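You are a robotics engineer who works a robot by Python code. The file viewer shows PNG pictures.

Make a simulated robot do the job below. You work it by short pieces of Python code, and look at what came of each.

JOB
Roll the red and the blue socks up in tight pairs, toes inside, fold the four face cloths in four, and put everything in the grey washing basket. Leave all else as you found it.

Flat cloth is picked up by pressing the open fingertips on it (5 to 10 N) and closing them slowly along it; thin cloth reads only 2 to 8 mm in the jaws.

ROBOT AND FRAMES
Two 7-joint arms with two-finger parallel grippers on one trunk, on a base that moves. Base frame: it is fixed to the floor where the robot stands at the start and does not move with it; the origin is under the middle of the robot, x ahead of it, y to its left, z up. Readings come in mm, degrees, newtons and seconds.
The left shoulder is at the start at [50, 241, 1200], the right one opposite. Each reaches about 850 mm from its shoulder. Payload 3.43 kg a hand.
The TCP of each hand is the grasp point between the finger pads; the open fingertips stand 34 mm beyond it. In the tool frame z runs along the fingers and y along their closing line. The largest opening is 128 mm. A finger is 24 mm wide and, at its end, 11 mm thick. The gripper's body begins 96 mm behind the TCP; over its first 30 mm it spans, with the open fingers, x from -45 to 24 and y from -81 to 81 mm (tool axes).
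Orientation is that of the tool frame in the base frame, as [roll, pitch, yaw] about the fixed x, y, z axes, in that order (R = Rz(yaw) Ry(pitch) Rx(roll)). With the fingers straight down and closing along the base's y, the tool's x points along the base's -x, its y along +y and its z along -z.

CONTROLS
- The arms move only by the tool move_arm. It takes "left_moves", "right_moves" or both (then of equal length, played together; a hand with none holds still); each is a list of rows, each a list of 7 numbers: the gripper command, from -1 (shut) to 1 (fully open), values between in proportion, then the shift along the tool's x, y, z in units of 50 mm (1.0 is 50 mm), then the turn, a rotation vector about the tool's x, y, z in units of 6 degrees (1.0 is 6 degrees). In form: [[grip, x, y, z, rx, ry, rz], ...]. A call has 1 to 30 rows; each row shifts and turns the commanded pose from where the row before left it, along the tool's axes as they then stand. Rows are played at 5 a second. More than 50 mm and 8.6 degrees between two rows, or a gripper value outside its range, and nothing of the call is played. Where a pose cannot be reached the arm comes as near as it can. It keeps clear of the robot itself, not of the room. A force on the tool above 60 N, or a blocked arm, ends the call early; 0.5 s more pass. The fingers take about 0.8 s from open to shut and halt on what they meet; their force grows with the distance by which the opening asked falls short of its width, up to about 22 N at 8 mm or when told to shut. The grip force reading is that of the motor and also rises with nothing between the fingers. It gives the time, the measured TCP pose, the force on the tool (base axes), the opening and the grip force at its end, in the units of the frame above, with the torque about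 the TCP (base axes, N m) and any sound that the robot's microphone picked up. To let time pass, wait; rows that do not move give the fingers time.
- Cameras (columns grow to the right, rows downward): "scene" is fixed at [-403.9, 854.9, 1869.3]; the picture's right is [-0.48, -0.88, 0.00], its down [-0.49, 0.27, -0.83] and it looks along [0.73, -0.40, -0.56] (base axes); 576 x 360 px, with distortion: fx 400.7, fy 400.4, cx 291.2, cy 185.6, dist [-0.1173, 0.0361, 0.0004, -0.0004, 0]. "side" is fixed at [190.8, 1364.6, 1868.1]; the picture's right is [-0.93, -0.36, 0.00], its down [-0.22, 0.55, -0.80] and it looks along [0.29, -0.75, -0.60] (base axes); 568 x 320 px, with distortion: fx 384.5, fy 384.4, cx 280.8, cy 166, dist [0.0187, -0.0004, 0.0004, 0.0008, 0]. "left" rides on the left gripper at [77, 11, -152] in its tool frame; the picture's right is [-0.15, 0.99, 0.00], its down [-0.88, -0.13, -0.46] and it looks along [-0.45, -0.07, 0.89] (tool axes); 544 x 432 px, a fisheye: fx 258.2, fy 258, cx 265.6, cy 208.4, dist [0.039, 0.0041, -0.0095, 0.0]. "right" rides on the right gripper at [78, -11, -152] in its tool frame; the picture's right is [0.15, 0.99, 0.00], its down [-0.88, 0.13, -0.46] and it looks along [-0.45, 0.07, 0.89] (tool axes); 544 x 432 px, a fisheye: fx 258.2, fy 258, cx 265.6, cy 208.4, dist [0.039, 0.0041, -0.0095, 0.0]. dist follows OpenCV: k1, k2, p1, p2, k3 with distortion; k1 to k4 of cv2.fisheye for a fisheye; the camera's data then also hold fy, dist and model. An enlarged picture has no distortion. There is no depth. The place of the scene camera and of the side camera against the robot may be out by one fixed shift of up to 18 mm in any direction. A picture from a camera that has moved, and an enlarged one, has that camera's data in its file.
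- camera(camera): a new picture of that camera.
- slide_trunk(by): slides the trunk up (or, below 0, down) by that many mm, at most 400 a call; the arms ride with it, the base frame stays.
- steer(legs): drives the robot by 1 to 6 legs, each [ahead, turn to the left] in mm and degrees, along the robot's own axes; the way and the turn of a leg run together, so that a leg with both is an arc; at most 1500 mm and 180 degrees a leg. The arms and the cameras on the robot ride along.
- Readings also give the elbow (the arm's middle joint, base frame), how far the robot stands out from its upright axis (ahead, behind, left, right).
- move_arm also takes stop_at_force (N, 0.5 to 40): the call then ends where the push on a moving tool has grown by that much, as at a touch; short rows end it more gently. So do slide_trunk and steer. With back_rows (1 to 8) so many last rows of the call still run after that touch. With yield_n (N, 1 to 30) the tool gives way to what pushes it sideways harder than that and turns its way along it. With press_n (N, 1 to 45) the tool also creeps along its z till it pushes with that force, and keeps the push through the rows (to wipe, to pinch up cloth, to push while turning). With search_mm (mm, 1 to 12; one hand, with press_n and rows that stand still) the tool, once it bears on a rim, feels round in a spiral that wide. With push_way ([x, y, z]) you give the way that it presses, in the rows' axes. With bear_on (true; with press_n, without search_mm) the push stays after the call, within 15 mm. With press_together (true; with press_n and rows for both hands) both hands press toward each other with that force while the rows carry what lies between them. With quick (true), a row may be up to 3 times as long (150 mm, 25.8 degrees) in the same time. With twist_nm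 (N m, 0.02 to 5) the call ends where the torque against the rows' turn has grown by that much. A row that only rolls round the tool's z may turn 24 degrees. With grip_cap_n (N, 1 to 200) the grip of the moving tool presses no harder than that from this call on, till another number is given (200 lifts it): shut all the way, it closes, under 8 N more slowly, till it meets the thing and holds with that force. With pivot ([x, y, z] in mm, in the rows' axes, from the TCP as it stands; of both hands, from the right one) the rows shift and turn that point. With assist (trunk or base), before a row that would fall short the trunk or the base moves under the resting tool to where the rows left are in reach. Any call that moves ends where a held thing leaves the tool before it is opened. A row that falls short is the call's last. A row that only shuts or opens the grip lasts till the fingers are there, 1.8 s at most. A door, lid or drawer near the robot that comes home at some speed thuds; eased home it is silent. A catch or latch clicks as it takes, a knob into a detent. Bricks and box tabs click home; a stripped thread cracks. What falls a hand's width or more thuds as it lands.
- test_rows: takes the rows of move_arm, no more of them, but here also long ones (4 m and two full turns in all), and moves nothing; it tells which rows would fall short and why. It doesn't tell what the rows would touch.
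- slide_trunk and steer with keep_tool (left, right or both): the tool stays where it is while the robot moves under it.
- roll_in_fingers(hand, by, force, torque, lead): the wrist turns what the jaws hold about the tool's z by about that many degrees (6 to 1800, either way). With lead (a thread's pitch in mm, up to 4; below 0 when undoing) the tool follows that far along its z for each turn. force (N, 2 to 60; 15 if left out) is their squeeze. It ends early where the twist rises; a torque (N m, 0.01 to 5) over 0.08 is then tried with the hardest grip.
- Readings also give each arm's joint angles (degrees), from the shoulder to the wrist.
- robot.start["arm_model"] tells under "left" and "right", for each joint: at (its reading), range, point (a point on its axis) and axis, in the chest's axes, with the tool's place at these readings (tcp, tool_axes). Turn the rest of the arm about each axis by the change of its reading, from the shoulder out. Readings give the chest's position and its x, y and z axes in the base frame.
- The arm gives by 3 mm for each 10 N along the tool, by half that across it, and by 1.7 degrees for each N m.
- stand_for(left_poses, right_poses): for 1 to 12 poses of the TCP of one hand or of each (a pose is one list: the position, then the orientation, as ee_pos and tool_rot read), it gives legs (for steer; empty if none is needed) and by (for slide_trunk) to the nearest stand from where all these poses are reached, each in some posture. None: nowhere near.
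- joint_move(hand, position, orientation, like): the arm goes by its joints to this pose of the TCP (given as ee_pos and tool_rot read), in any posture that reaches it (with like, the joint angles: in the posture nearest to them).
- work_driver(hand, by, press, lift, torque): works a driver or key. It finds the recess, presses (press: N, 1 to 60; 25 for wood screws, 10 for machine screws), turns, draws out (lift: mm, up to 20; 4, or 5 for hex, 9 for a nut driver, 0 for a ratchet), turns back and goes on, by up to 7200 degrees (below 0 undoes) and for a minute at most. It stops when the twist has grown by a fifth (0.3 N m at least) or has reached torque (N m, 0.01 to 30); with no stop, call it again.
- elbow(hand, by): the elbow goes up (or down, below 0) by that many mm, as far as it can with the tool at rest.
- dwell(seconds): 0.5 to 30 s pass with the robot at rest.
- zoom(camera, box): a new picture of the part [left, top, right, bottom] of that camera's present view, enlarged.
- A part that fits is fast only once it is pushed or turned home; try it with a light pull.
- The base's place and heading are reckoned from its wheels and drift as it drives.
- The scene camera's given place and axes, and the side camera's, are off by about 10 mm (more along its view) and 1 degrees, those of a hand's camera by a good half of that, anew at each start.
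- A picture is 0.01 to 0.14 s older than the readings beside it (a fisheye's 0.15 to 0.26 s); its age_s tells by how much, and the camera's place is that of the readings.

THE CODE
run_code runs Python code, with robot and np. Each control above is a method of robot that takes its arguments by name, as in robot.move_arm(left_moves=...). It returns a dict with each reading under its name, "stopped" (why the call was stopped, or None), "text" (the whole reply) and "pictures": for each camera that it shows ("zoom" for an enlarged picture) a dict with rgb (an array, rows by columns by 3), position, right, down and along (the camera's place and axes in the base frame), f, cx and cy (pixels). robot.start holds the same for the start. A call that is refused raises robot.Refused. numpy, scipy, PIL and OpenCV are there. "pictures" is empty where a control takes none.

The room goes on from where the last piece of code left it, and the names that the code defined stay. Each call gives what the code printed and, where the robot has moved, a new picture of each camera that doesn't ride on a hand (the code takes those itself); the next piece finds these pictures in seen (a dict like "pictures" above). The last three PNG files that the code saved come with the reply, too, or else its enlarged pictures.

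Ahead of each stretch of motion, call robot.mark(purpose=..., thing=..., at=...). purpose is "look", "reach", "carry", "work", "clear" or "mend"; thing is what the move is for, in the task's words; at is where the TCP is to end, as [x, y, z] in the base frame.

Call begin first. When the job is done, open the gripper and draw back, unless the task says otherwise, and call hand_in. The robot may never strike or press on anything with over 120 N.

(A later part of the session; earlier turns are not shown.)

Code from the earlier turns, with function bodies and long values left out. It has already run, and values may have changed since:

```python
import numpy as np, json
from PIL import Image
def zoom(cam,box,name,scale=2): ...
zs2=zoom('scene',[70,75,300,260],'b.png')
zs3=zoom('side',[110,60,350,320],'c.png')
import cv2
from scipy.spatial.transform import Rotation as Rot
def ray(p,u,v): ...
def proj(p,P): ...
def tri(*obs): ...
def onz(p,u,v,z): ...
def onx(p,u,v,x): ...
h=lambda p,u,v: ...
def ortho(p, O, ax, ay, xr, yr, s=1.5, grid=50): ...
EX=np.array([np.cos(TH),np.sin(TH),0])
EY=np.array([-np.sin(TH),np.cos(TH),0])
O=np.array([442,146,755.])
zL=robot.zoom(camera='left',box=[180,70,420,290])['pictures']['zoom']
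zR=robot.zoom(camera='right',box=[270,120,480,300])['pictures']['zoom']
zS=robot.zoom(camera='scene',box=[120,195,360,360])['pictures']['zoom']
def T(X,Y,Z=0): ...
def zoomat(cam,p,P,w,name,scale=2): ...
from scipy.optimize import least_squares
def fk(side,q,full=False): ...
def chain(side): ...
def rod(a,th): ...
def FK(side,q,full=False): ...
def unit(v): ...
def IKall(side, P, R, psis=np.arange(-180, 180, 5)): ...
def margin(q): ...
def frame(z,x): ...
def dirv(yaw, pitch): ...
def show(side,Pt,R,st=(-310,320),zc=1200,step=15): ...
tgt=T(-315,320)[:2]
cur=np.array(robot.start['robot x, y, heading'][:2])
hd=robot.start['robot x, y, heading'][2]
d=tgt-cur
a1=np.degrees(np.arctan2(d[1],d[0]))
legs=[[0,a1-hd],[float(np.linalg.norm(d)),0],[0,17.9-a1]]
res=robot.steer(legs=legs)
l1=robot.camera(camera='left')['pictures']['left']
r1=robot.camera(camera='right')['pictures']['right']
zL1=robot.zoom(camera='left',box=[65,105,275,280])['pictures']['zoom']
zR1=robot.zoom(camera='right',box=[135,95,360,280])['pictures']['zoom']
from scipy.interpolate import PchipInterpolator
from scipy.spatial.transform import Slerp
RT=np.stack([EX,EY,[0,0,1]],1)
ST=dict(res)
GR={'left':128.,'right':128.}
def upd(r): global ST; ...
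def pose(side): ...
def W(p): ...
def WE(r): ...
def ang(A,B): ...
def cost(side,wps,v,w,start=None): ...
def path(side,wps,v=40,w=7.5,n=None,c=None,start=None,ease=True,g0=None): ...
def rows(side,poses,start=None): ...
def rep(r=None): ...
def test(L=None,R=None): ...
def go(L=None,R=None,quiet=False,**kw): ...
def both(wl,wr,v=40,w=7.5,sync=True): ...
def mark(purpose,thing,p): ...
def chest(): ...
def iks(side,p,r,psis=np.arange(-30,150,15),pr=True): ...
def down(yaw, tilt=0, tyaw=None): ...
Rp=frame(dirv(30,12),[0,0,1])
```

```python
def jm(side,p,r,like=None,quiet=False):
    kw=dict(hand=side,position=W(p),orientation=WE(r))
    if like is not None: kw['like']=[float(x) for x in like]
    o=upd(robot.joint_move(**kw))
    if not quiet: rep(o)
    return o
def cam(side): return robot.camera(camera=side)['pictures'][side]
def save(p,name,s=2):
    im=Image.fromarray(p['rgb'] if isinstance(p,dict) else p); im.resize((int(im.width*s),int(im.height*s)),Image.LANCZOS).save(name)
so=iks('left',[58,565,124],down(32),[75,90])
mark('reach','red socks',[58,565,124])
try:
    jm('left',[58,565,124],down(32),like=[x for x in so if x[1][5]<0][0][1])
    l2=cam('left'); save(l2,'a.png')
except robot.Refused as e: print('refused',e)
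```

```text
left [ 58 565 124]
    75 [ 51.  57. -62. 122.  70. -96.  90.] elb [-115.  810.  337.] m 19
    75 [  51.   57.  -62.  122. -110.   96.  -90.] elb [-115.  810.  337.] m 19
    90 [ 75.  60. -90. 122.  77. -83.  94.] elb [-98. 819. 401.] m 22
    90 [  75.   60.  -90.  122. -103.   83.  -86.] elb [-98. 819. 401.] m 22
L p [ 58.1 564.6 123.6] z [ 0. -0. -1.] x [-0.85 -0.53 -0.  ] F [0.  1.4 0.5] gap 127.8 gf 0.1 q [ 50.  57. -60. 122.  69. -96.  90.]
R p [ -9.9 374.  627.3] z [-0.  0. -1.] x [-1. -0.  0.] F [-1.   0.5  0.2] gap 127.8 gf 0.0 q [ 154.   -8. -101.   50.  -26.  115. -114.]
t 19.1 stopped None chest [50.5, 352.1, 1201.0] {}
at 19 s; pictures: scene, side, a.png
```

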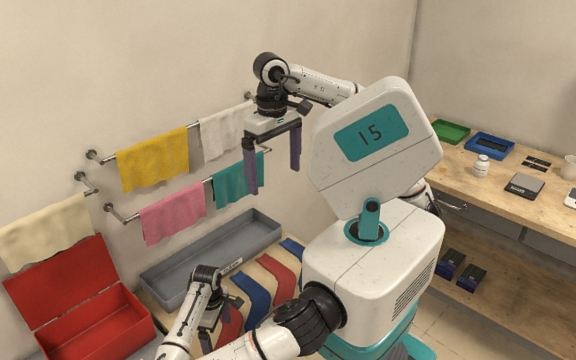

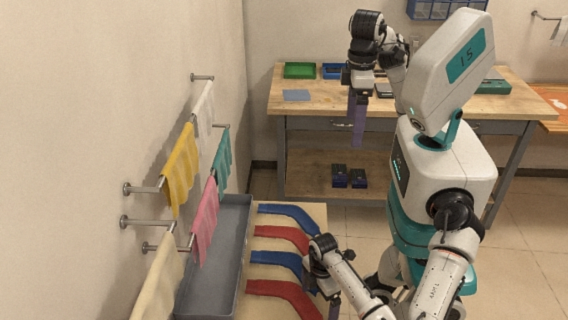

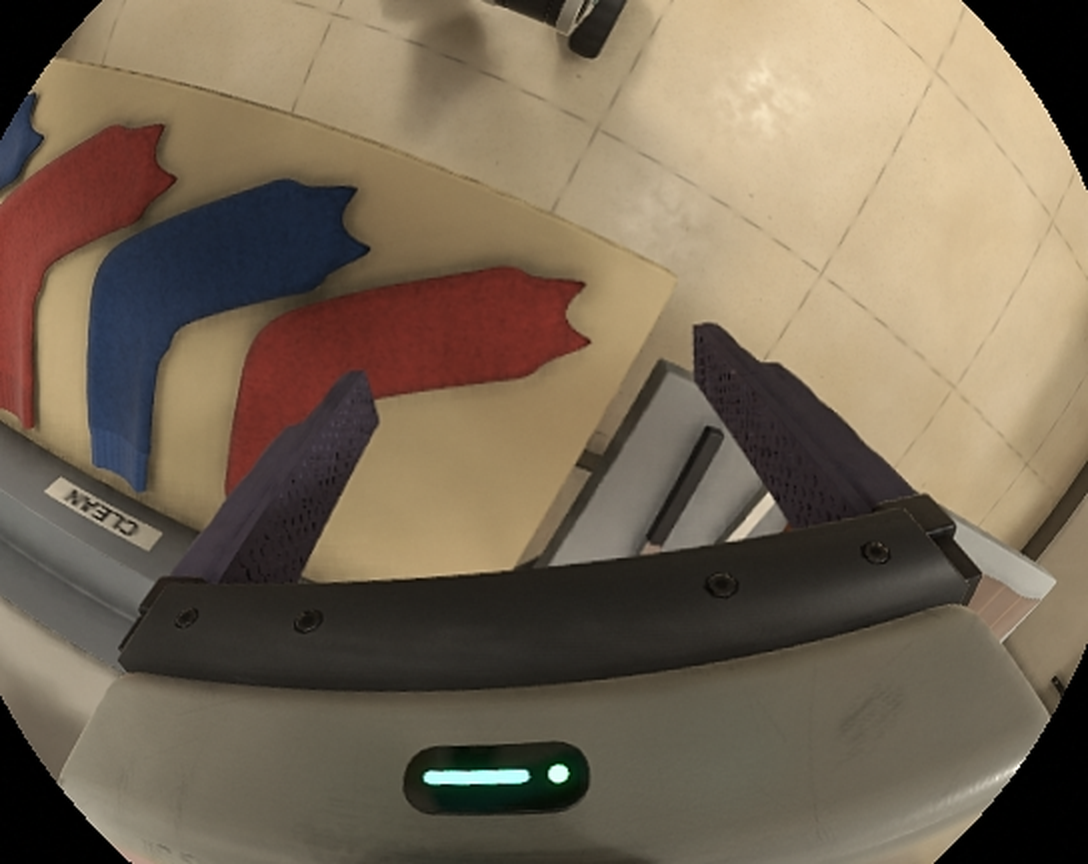

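```python
def orthoT(p,xr,yr,z=0,s=3,grid=20): return ortho(p,O+np.array([0,0,z]),EX,EY,xr,yr,s=s,grid=grid)
def dots(p,pts,s=2,col=(0,255,0)):
    im=np.array(Image.fromarray(p['rgb']).resize((p['rgb'].shape[1]*s,p['rgb'].shape[0]*s),Image.LANCZOS))
    for u,v in proj(p,[W(x) for x in pts]):
        cv2.circle(im,(int(round((u+.5)*s-.5)),int(round((v+.5)*s-.5))),2,col,-1)
    return im
def tips(side,gap=None):
    p,r=pose(side); g=(ST[side+'_finger_gap'] if gap is None else gap)/2
    return [p+r@np.array([x,y,34]) for x in(-12,12) for y in(-g-11,-g,g,g+11)]
def Z(camn,box): return robot.zoom(camera=camn,box=[int(b) for b in box])['pictures']['zoom']
z=Z('left',[150,70,400,260])
Image.fromarray(dots(z,tips('left'))).save('a.png')
Image.fromarray(orthoT(l2,(-20,320),(280,660),z=0)).save('b.png')
z=Z('right',[150,70,400,260])
Image.fromarray(dots(z,tips('right'))).save('c.png')
```

```text
at 19 s; pictures: a.png, b.png, c.png
```

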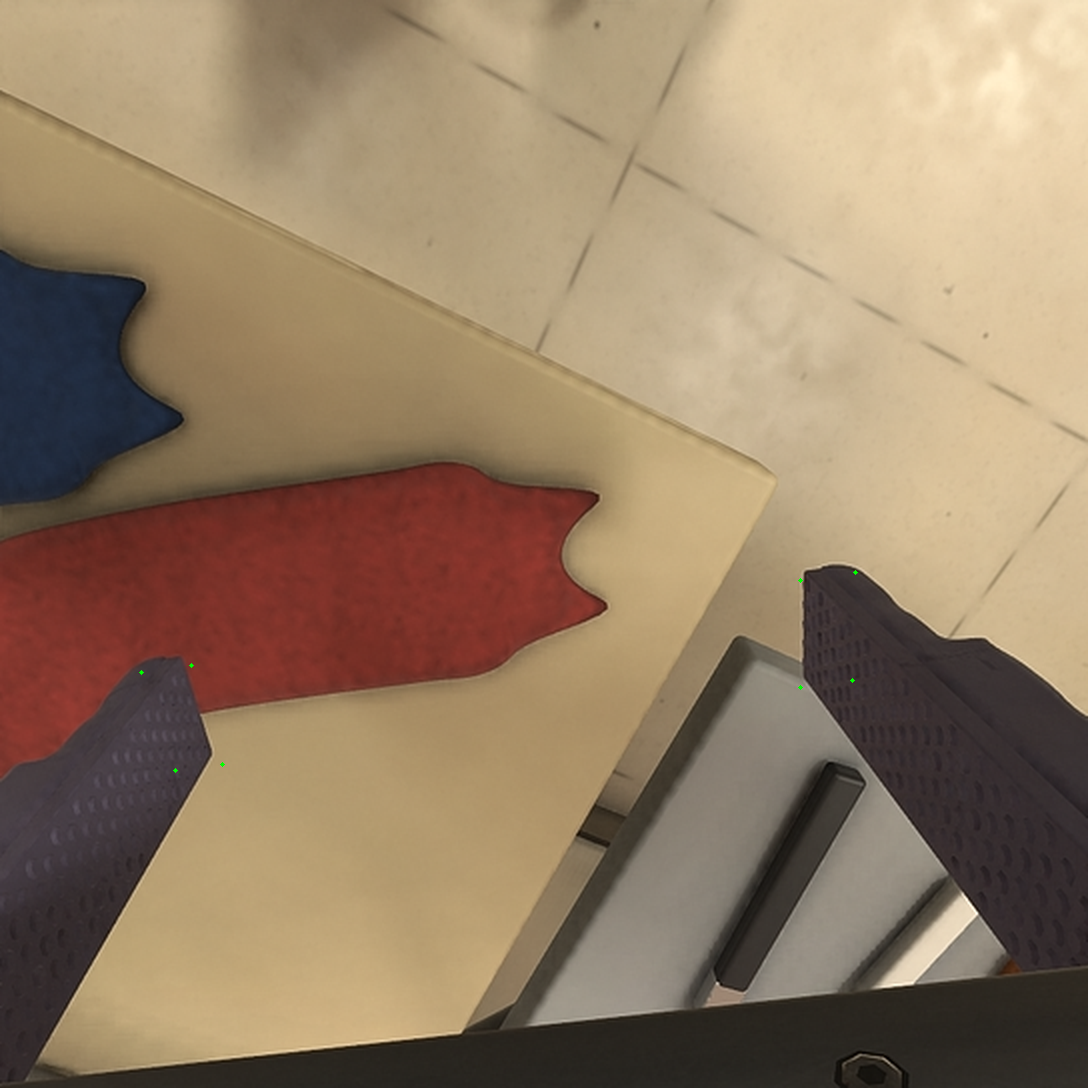

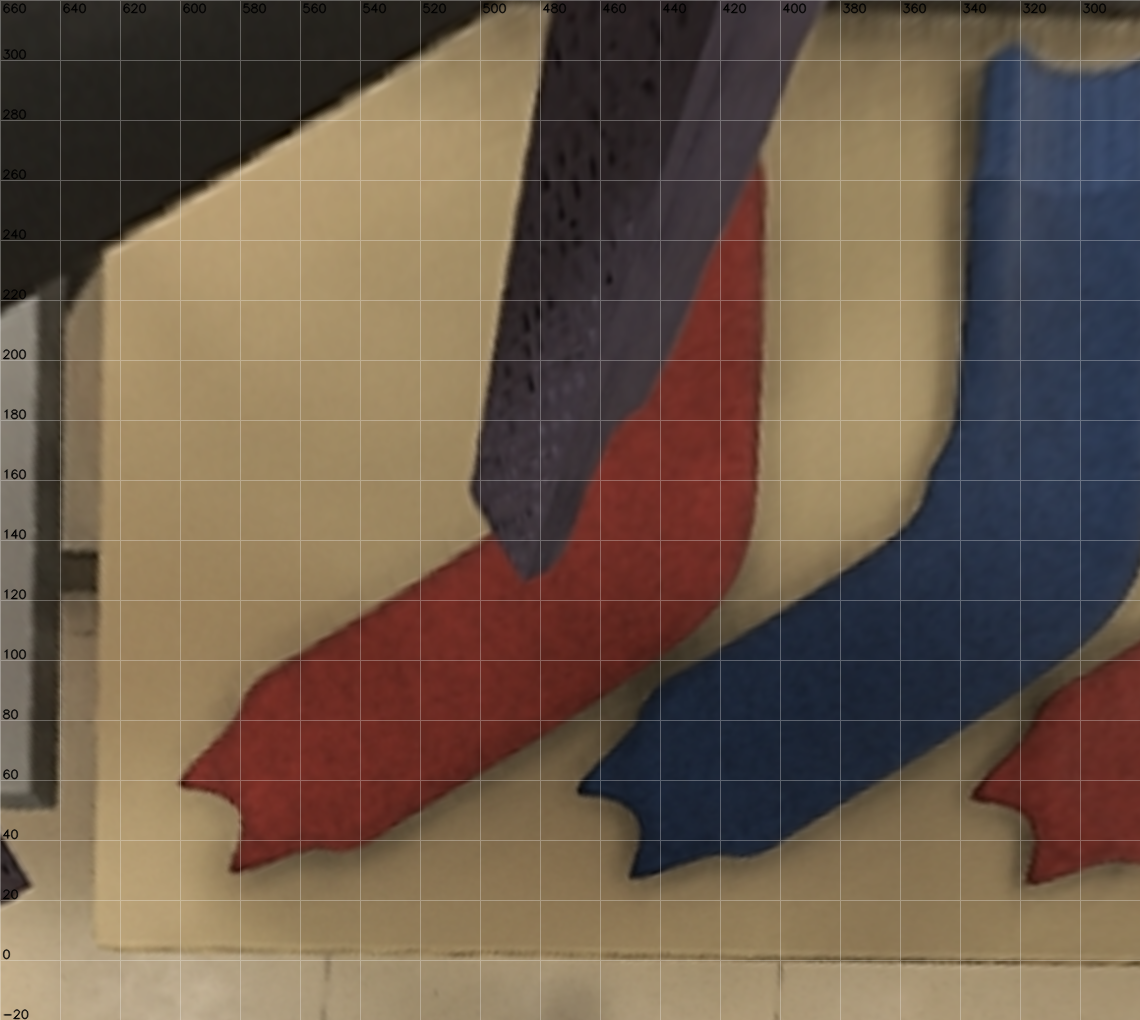

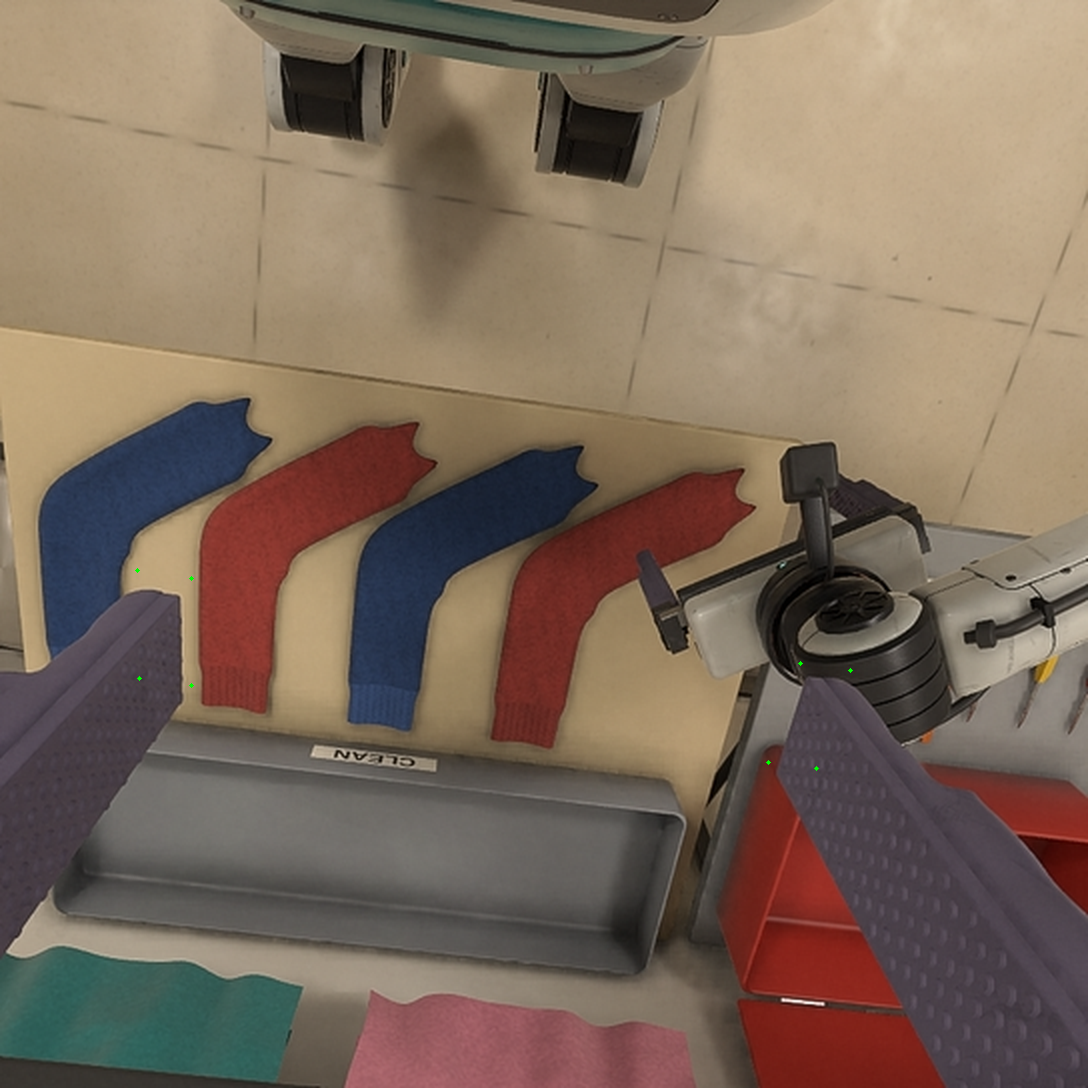

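```python
OBS=[]  # (picture, camera, stand, point name, u, v)
def addortho(p,camn,stand,d,s=1.5,x1=620,y1=700,z=0):
    for k,(u,v) in d.items():
        uu,vv=proj(p,[W([x1-v/s,y1-u/s,z])])[0]; OBS.append((p,camn,stand,k,uu,vv))
N=['r2a','r2b','b2a','b2b','r1a','r1b','b1a','b1b','cl','cr']
addortho(zL,'left',0,dict(zip(N+['l1','l2','l3','l4'],[(154,838),(180,881),(351,839),(377,882),(547,841),(575,884),(744,843),(772,886),(114,918),(1059,925),(503,419),(678,421),(678,440),(504,439)])))
addortho(zR,'right',0,dict(zip(N,[(142,845),(167,886),(339,843),(365,886),(537,843),(563,884),(734,841),(761,884),(104,926),(1055,922)])))
addortho(zS,'scene',0,dict(zip(N[2:8]+['cr','l1','l2','l3','l4'],[(348,853),(376,893),(544,852),(573,893),(740,852),(770,893),(1053,934),(529,420),(704,420),(685,450),(514,450)])))
addortho(zL1,'left',1,dict(zip(N,[(156,844),(184,886),(353,843),(382,886),(550,843),(580,885),(747,841),(777,884),(113,925),(1062,921)])))
addortho(zR1,'right',1,dict(zip(N+['l1','l2','l3','l4'],[(148,845),(176,887),(346,842),(374,884),(543,839),(572,881),(740,836),(770,878),(109,926),(1058,911),(492,417),(668,414),(666,433),(493,437)])))
addortho(l2,'left',1,dict(zip(N[:6]+['cl'],[(179,784),(232,871),(578,792),(631,877),(973,798),(1029,884),(96,946)])),s=3,x1=320,y1=660)
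def add2(p,camn,stand,d,s=2):
    for k,(u,v) in d.items(): OBS.append((p,camn,stand,k,(u+.5)/s-.5,(v+.5)/s-.5))
add2(zs3,'side',0,{'cr':(804,351),'b1b':(793,429),'b1a':(775,436),'r1b':(795,493),'r1a':(777,502),'b2b':(797,569),'b2a':(779,580),'ur':(524,44),'ul':(393,319),'lr':(563,163),'ll':(467,466),'uw':(313,317),'lw':(359,461),'ybl':(431,390),'pbl':(497,511),'tbl':(545,346)})
add2(zs2,'scene',0,{'ur':(875,108),'ul':(268,342),'lr':(911,296),'ll':(358,571),'uw':(223,308),'lw':(291,510),'ybl':(353,457),'pbl':(443,661),'tbl':(710,520),'pbr':(669,544)})
zR2=z; add2(zR2,'right',1,{'tbl':(303,987),'pbr':(372,991)})
zL2=Z('left',[150,70,400,260])
FIX={}
def fing(side,p,d):
    P,R=pose(side); g=ST[side+'_finger_gap']/2
    for (x,sy),(u,v) in d.items():
        k=f'{side}{x}{sy}{len(FIX)}'; FIX[k]=np.array(W(P+R@np.array([x,sy*g,34]))); add2(p,side,1,{k:(u,v)})
fing('left',zL2,{(12,-1):(181,657),(-12,-1):(212,754),(12,1):(805,572),(-12,1):(804,677)})
fing('right',zR2,{(12,-1):(180,596),(-12,-1):(183,704),(12,1):(806,678),(-12,1):(778,772)})
CAL={k:np.zeros(6) for k in('left','right','scene','side')}
def fixp(p,camn,cal=None):
    c=(cal or CAL)[camn]; A=np.stack([p['right'],p['down'],p['along']],1); q=dict(p)
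    A2=A@Rot.from_rotvec(np.radians(c[3:])).as_matrix()
    q['position']=np.array(p['position'])+A@c[:3]; q['right'],q['down'],q['along']=A2.T
    return q
def BA(pr=True):
    global CAL,PTS
    names=sorted({o[3] for o in OBS if o[3] not in FIX}); x0=[]
    for n in names:
        ob=[(o[0],o[4],o[5]) for o in OBS if o[3]==n]; x0+=list(tri(*ob)[0])
    cams=list(CAL)
    def unp(x):
        return {k:x[6*i:6*i+6] for i,k in enumerate(cams)},x[24:27],dict(zip(names,x[27:].reshape(-1,3)))
    def f(x,det=False):
        cal,od,pts=unp(x); r=[]; cache={}
        for p,cn,stn,k,u,v in OBS:
            P=FIX[k] if k in FIX else pts[k]
            if stn==0 and cn in('left','right'): P=rod([0,0,1],np.radians(od[2]))@P+np.array([od[0],od[1],0])
            if id(p) not in cache: cache[id(p)]=fixp(p,cn,cal)
            e=(proj(cache[id(p)],[P])[0]-[u,v])/p['f']*1000/1.2; r+=list(e)
            if det and np.abs(e).max()>2.5: print('  big',cn,k,e)
        for k in cams: r+=list(cal[k][:3]/(5 if k in('left','right') else 15))+list(cal[k][3:]/(0.6 if k in('left','right') else 1))
        r+=list(od/[5,5,0.5]); return np.array(r)
    s=least_squares(f,np.r_[np.zeros(27),x0],loss='soft_l1',f_scale=2); CAL,od,pts=unp(s.x); f(s.x,True)
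    PTS={k:RT.T@(v-O) for k,v in pts.items()}
    if pr:
        print(CAL,od,np.sqrt(np.mean(s.fun**2)))
        for k,v in PTS.items(): print(k,v.round(1))
BA()
```

```text
big left r1a [-0.36  3.21]
  big left r1b [-1.2   3.47]
  big left left-12-11 [1.18 2.57]
  big right right-1217 [-1.62  4.27]
{'left': array([-1.04,  2.86,  4.24,  0.38,  0.44, -0.1 ]), 'right': array([ 0.25, -3.92,  5.63, -0.04, -0.06,  0.61]), 'scene': array([13.46, -9.12,  0.4 , -0.3 , -0.78,  0.22]), 'side': array([  6.84,  -3.56, -13.77,  -0.45,   0.03,   0.03])} [-2.1   2.88 -0.37] 0.8691604400067792
b1a [ 59.7 209.5  -1.7]
b1b [ 31.  190.8  -0.3]
b2a [ 57.8 470.4   0.5]
b2b [ 29.7 452.7   1.3]
cl [  5.6 629.3  -2.2]
cr [ 8.  -2.9 -8. ]
l1 [318.6 370.3  34.7]
l2 [317.  259.5  37.4]
l3 [317.7 257.5  13.7]
l4 [316.1 370.3  15.5]
ll [396.2 615.1 374.8]
lr [402.9   6.5 368.5]
lw [507.6 617.  377.3]
pbl [390.1 574.4 253.1]
pbr [388.1 342.7 246.3]
r1a [ 57.6 340.   -0.5]
r1b [ 29.4 321.6   0.4]
r2a [ 58.5 601.1   1.8]
r2b [ 30.2 583.3   3. ]
tbl [388.4 293.7 249.1]
ul [436.1 613.4 568.1]
ur [442.5   6.5 562.9]
uw [509.2 615.1 568.5]
ybl [430.5 582.4 449.8]
at 19 s; pictures: 035_zoom.png
```

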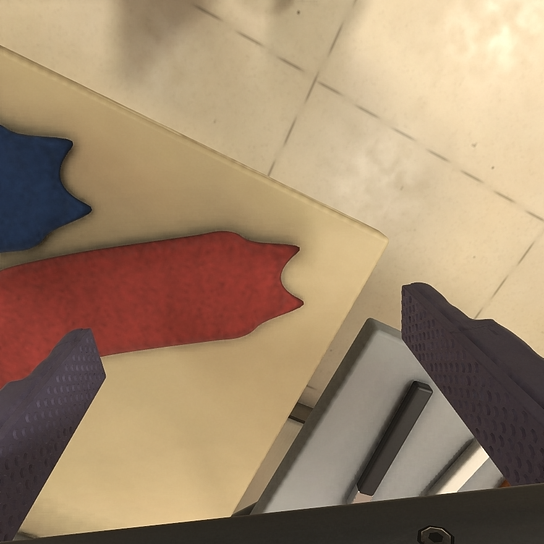

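```python
def hold(side,gs):
    p,r=pose(side); return [(p,r,g) for g in gs]
def pics(*sides,s=2):
    out={}
    for i,sd in enumerate(sides):
        out[sd]=fixp(cam(sd),sd); save(out[sd],'abc'[i]+'.png',s)
    return out
pA=np.array([64.5,560,44])
mark('reach','red socks',pA-[0,0,10])
GR['left']=128
go(L=path('left',[(pA+[0,0,25],down(32),36),(pA,down(32),36)],v=22),quiet=True)
go(L=hold('left',[36]*6),press_n=7)
mark('work','red socks',pose('left')[0])
go(L=hold('left',[30,24,18,12,6,0,0,0]),press_n=7)
P=pics('left'); zz=Z('right',[230,120,400,260]); save(zz,'b.png')
```

```text
L p [ 64.8 559.9  41.1] z [ 0. -0. -1.] x [-0.85 -0.53  0.  ] F [-1.   1.6  7.8] gap 36.0 gf 0.1 q [ 42.  53. -65. 114.  59. -87.  87.]
R p [-10.6 373.9 627.4] z [-0.  0. -1.] x [-1. -0.  0.] F [-1.   0.6  0.2] gap 127.8 gf 0.0 q [ 154.   -7. -101.   50.  -26.  115. -114.]
t 21.9 stopped None chest [50.0, 351.9, 1201.0] {'left_mean force': [-0.22, 1.11, 3.85], 'right_mean force': [-1.07, 0.25, 0.29], "left joints allow a turn about the tool's z of": [270.0, -110.0]}
L p [ 65.3 559.5  41.2] z [ 0. -0. -1.] x [-0.85 -0.53 -0.  ] F [1.2 0.1 7. ] gap 3.4 gf 21.2 q [ 42.  53. -65. 114.  59. -87.  87.]
R p [-10.3 373.8 627.5] z [-0.  0. -1.] x [-1. -0.  0.] F [-0.9  0.6  0.3] gap 127.8 gf 0.0 q [ 154.   -8. -101.   50.  -26.  115. -114.]
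t 25.1 stopped None chest [50.2, 351.8, 1201.0] {'left_mean force': [1.25, 0.51, 6.98], 'right_mean force': [-1.04, 0.27, 0.27], "left joints allow a turn about the tool's z of": [270.0, -110.0]}
at 25 s; pictures: scene, side, a.png, b.png
```

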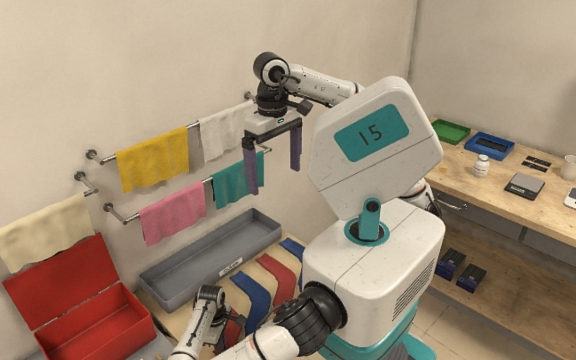

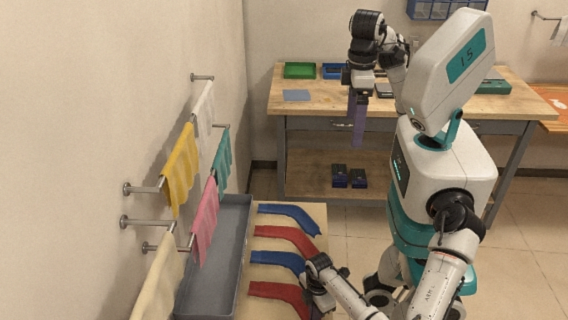

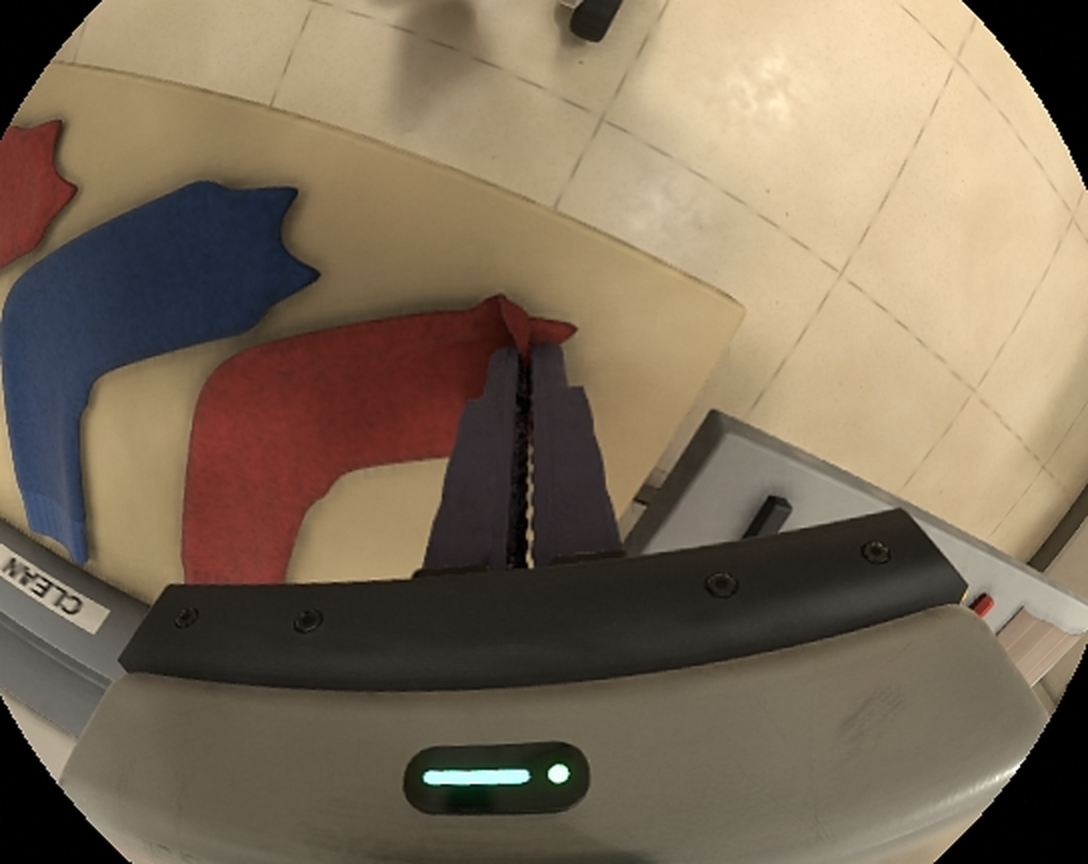

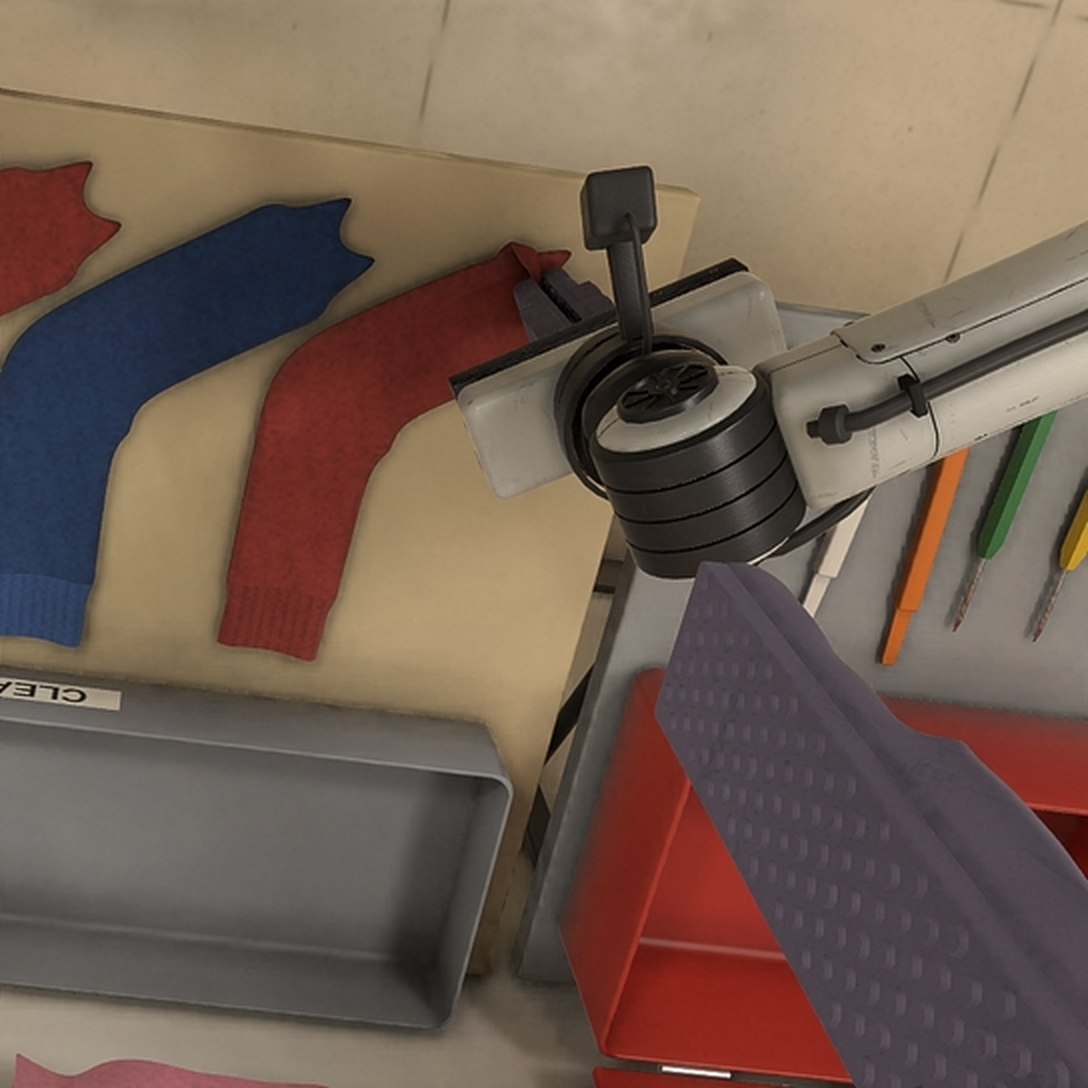

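```python
Lp=path('left',[([85,545,130],down(32),0),([150,470,320],down(38,15,-45),0),([205,300,345],down(45,25,-45),0),([240,125,325],down(47,30,-45),0)],v=36)
test(L=Lp)
mark('carry','red socks',[240,125,325])
go(L=Lp)
P=pics('left','right'); save(Z('side',[150,110,400,320]),'c.png')
```

```text
test 20 rows: every row is in reach
L p [241.8 124.8 320.4] z [ 0.35 -0.35 -0.87] x [-0.68 -0.73  0.02] F [-2.5  1.1  1. ] gap 3.4 gf 21.9 q [ 88. -14. -69.  58.  65. -80. 115.]
R p [ -9.9 374.1 627.3] z [-0.  0. -1.] x [-1. -0.  0.] F [-1.3 -0.6  0.4] gap 127.8 gf 0.1 q [ 154.   -7. -101.   50.  -26.  115. -114.]
t 29.6 stopped None chest [50.4, 352.2, 1201.7] {"left joints allow a turn about the tool's z of": [290.0, -60.0]}
at 31 s; pictures: scene, side, a.png, b.png, c.png
```

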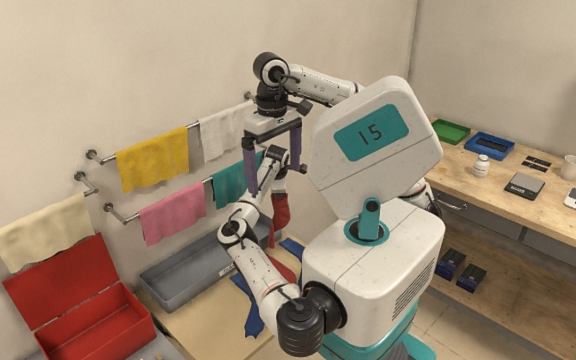

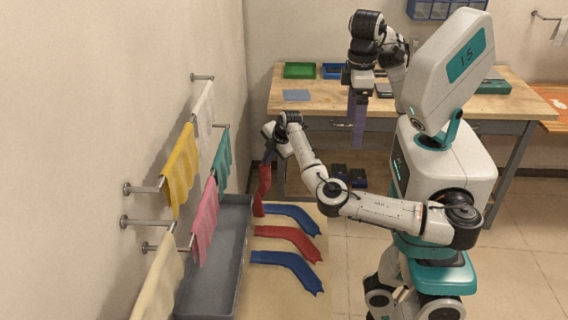

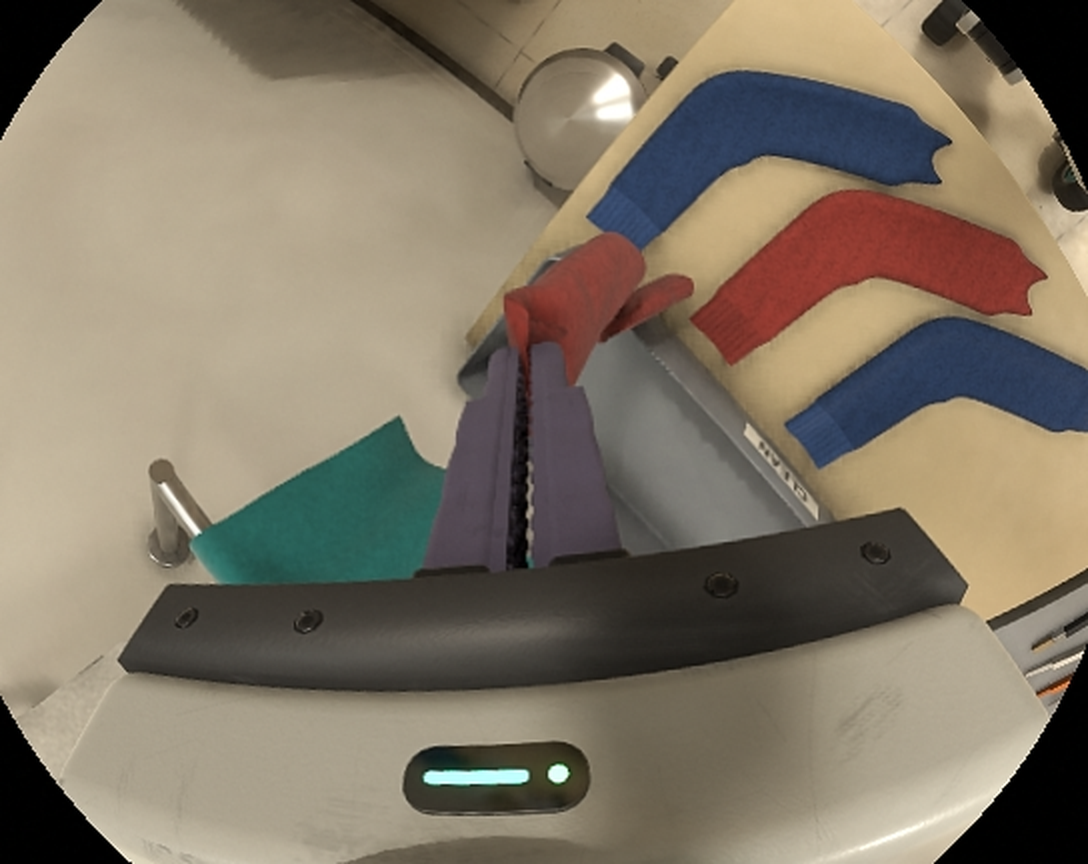

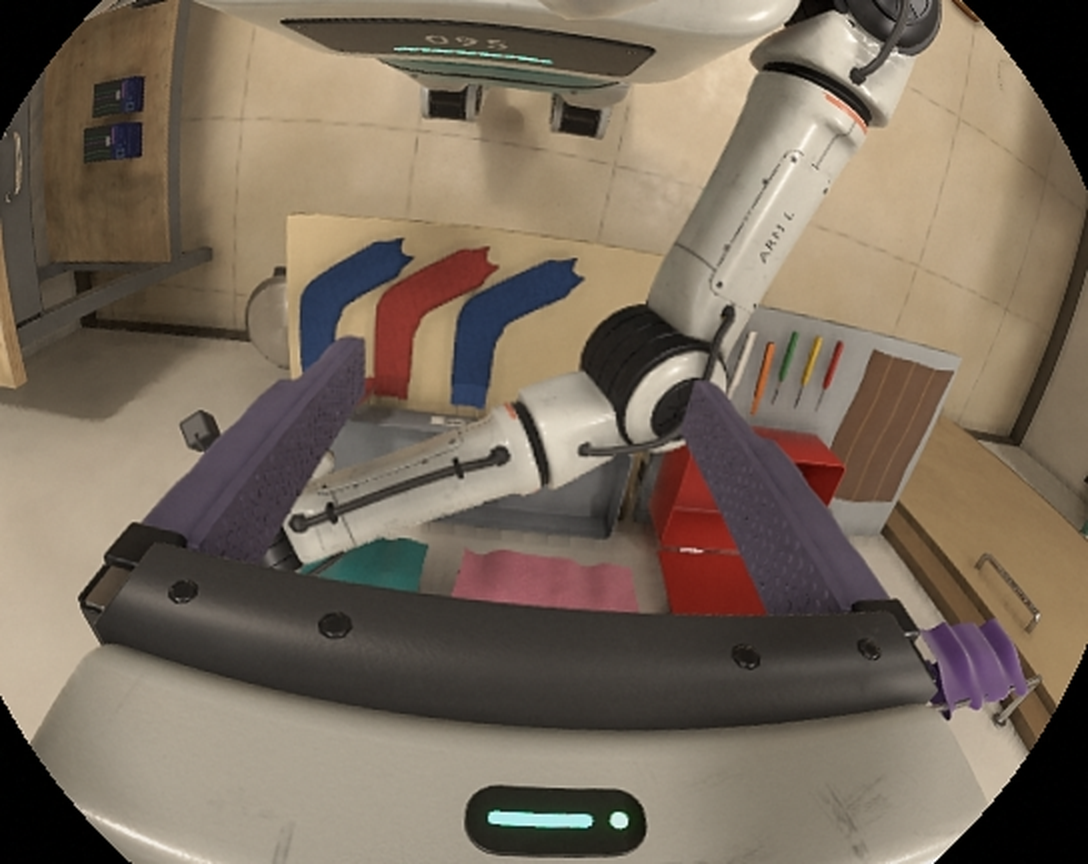

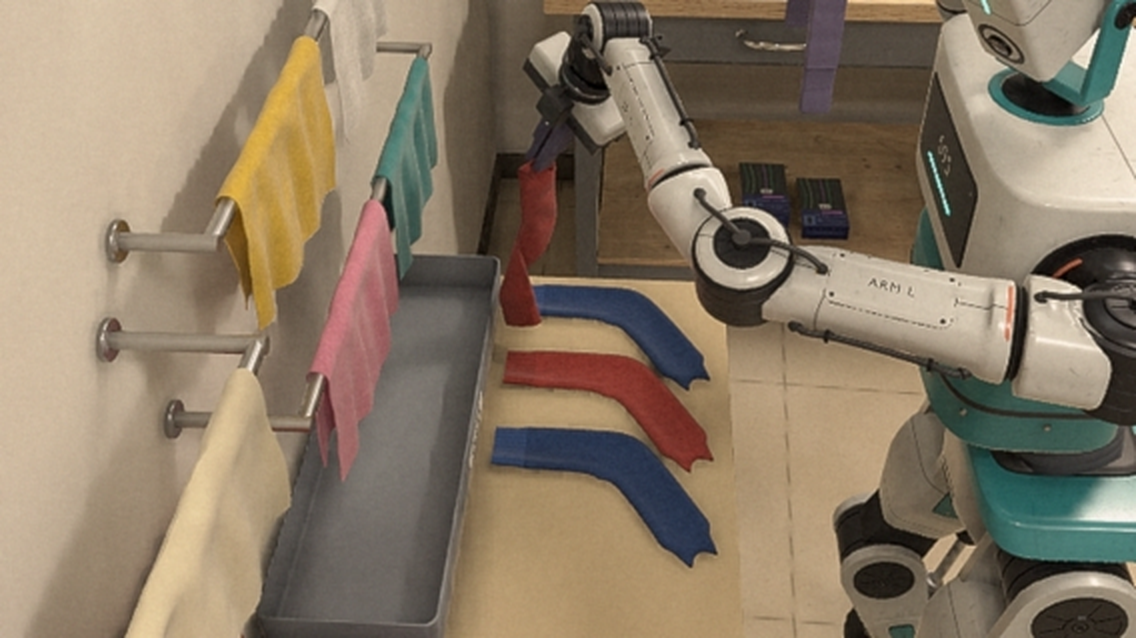

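```python
a=fixp(Z('side',[225,140,295,225]),'side'); save(a,'a.png')
b=fixp(Z('scene',[245,175,320,265]),'scene'); save(b,'b.png')
c=fixp(Z('left',[235,95,375,215]),'left'); save(c,'c.png')
```

```text
at 32 s; pictures: a.png, b.png, c.png
```

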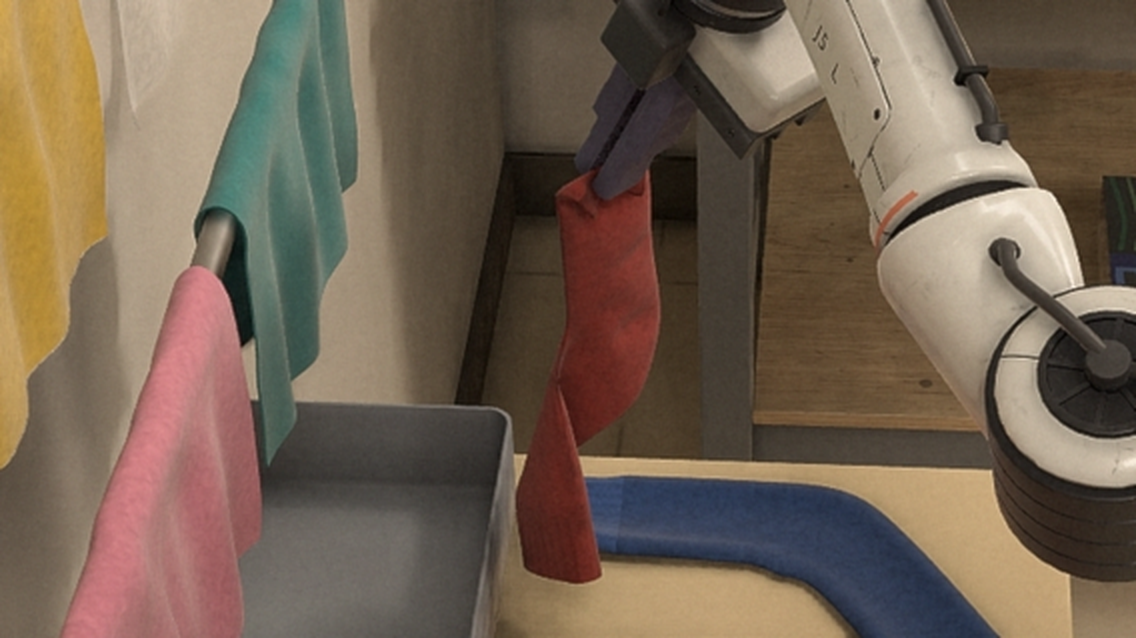

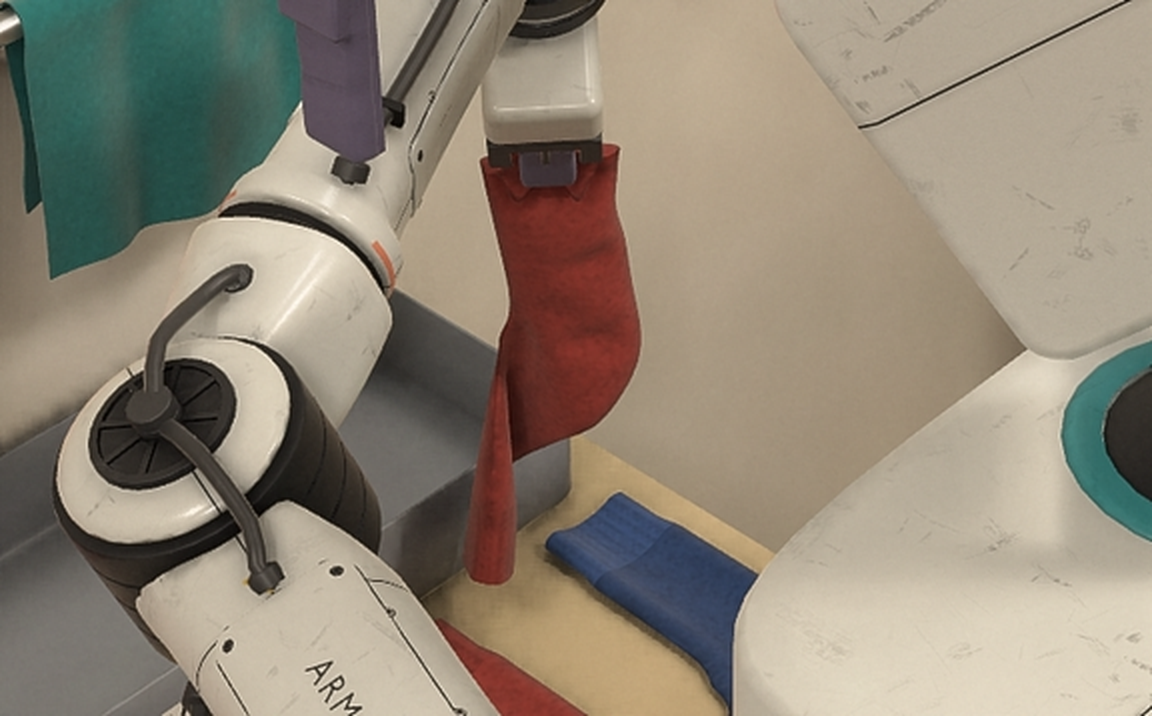

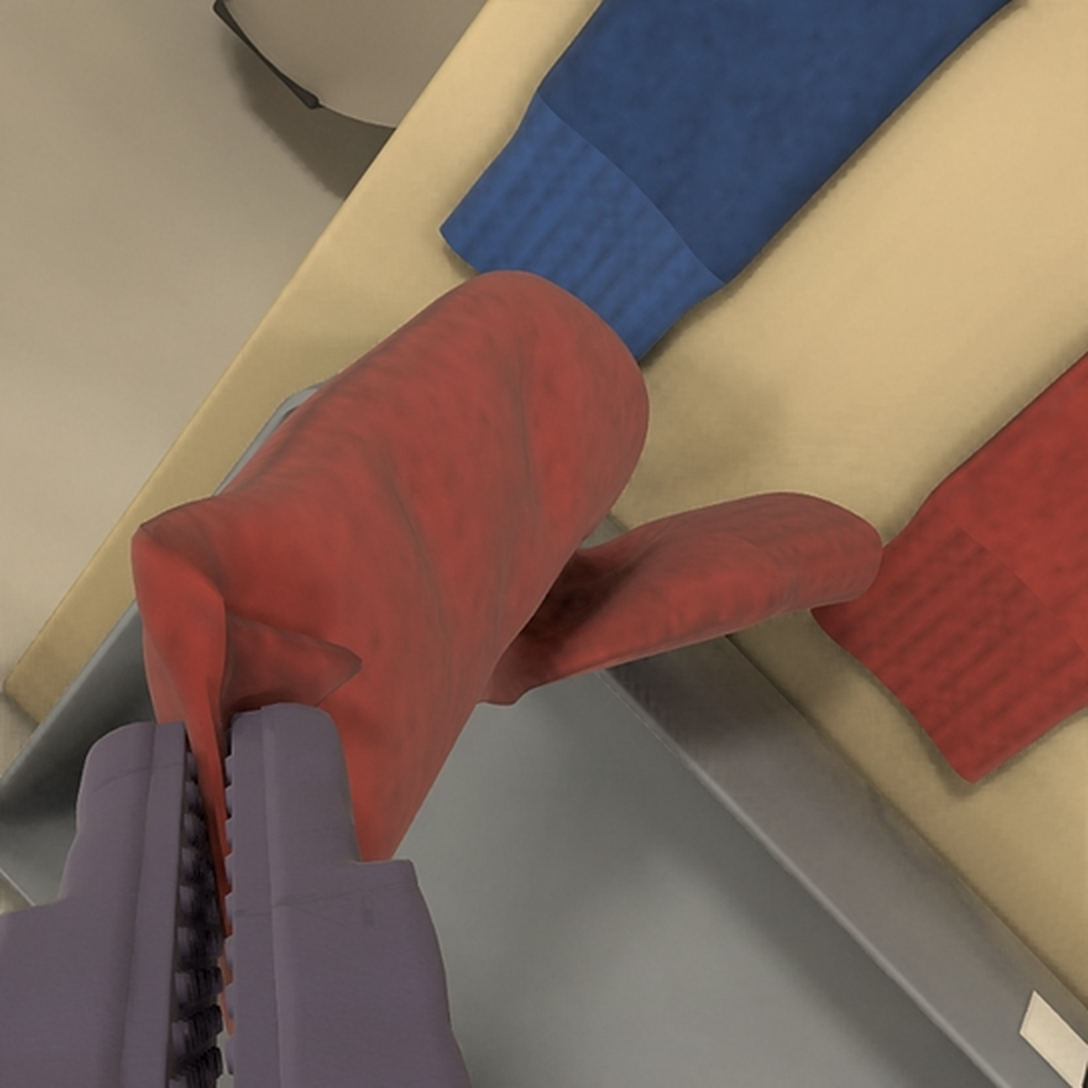

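```python
def TT(*obs):
    X,e=tri(*[h(*o) for o in obs]); return (RT.T@(X-O)).round(1),e
print(TT((a,562,578),(b,490,580)))
def tipat(p,r): return np.array(p,float)-34*r[:,2]
wp=[((274,168,288),down(36,24,-45)),((255,180,250),down(32,22,-40)),((158,184,150),down(32,12,-45)),((124,206,104),down(32,8,-58)),((72,285,17),down(32))]
Lp=path('left',[(tipat(p,r),r,0) for p,r in wp],v=24)
test(L=Lp)
mark('carry','red socks',Lp[-1][0])
go(L=Lp)
P=pics('left'); save(Z('right',[150,90,330,230]),'b.png'); save(Z('side',[230,190,350,300]),'c.png')
```

```text
(array([282.2, 134.6,  22. ]), [1.0, 1.0])
test 19 rows: every row is in reach
L p [ 72.  284.7  49.1] z [ 0. -0. -1.] x [-0.85 -0.53  0.  ] F [1.  0.5 0.6] gap 3.4 gf 21.4 q [ 63.   8. -89.  90.  63. -87. 115.]
R p [ -9.9 374.1 627.4] z [-0.  0. -1.] x [-1. -0.  0.] F [-0.6  0.9  2.1] gap 127.8 gf 0.0 q [ 154.   -8. -101.   50.  -26.  115. -114.]
t 36.1 stopped None chest [50.4, 352.3, 1200.8] {"left joints allow a turn about the tool's z of": [290.0, -90.0]}
at 36 s; pictures: scene, side, a.png, b.png, c.png
```

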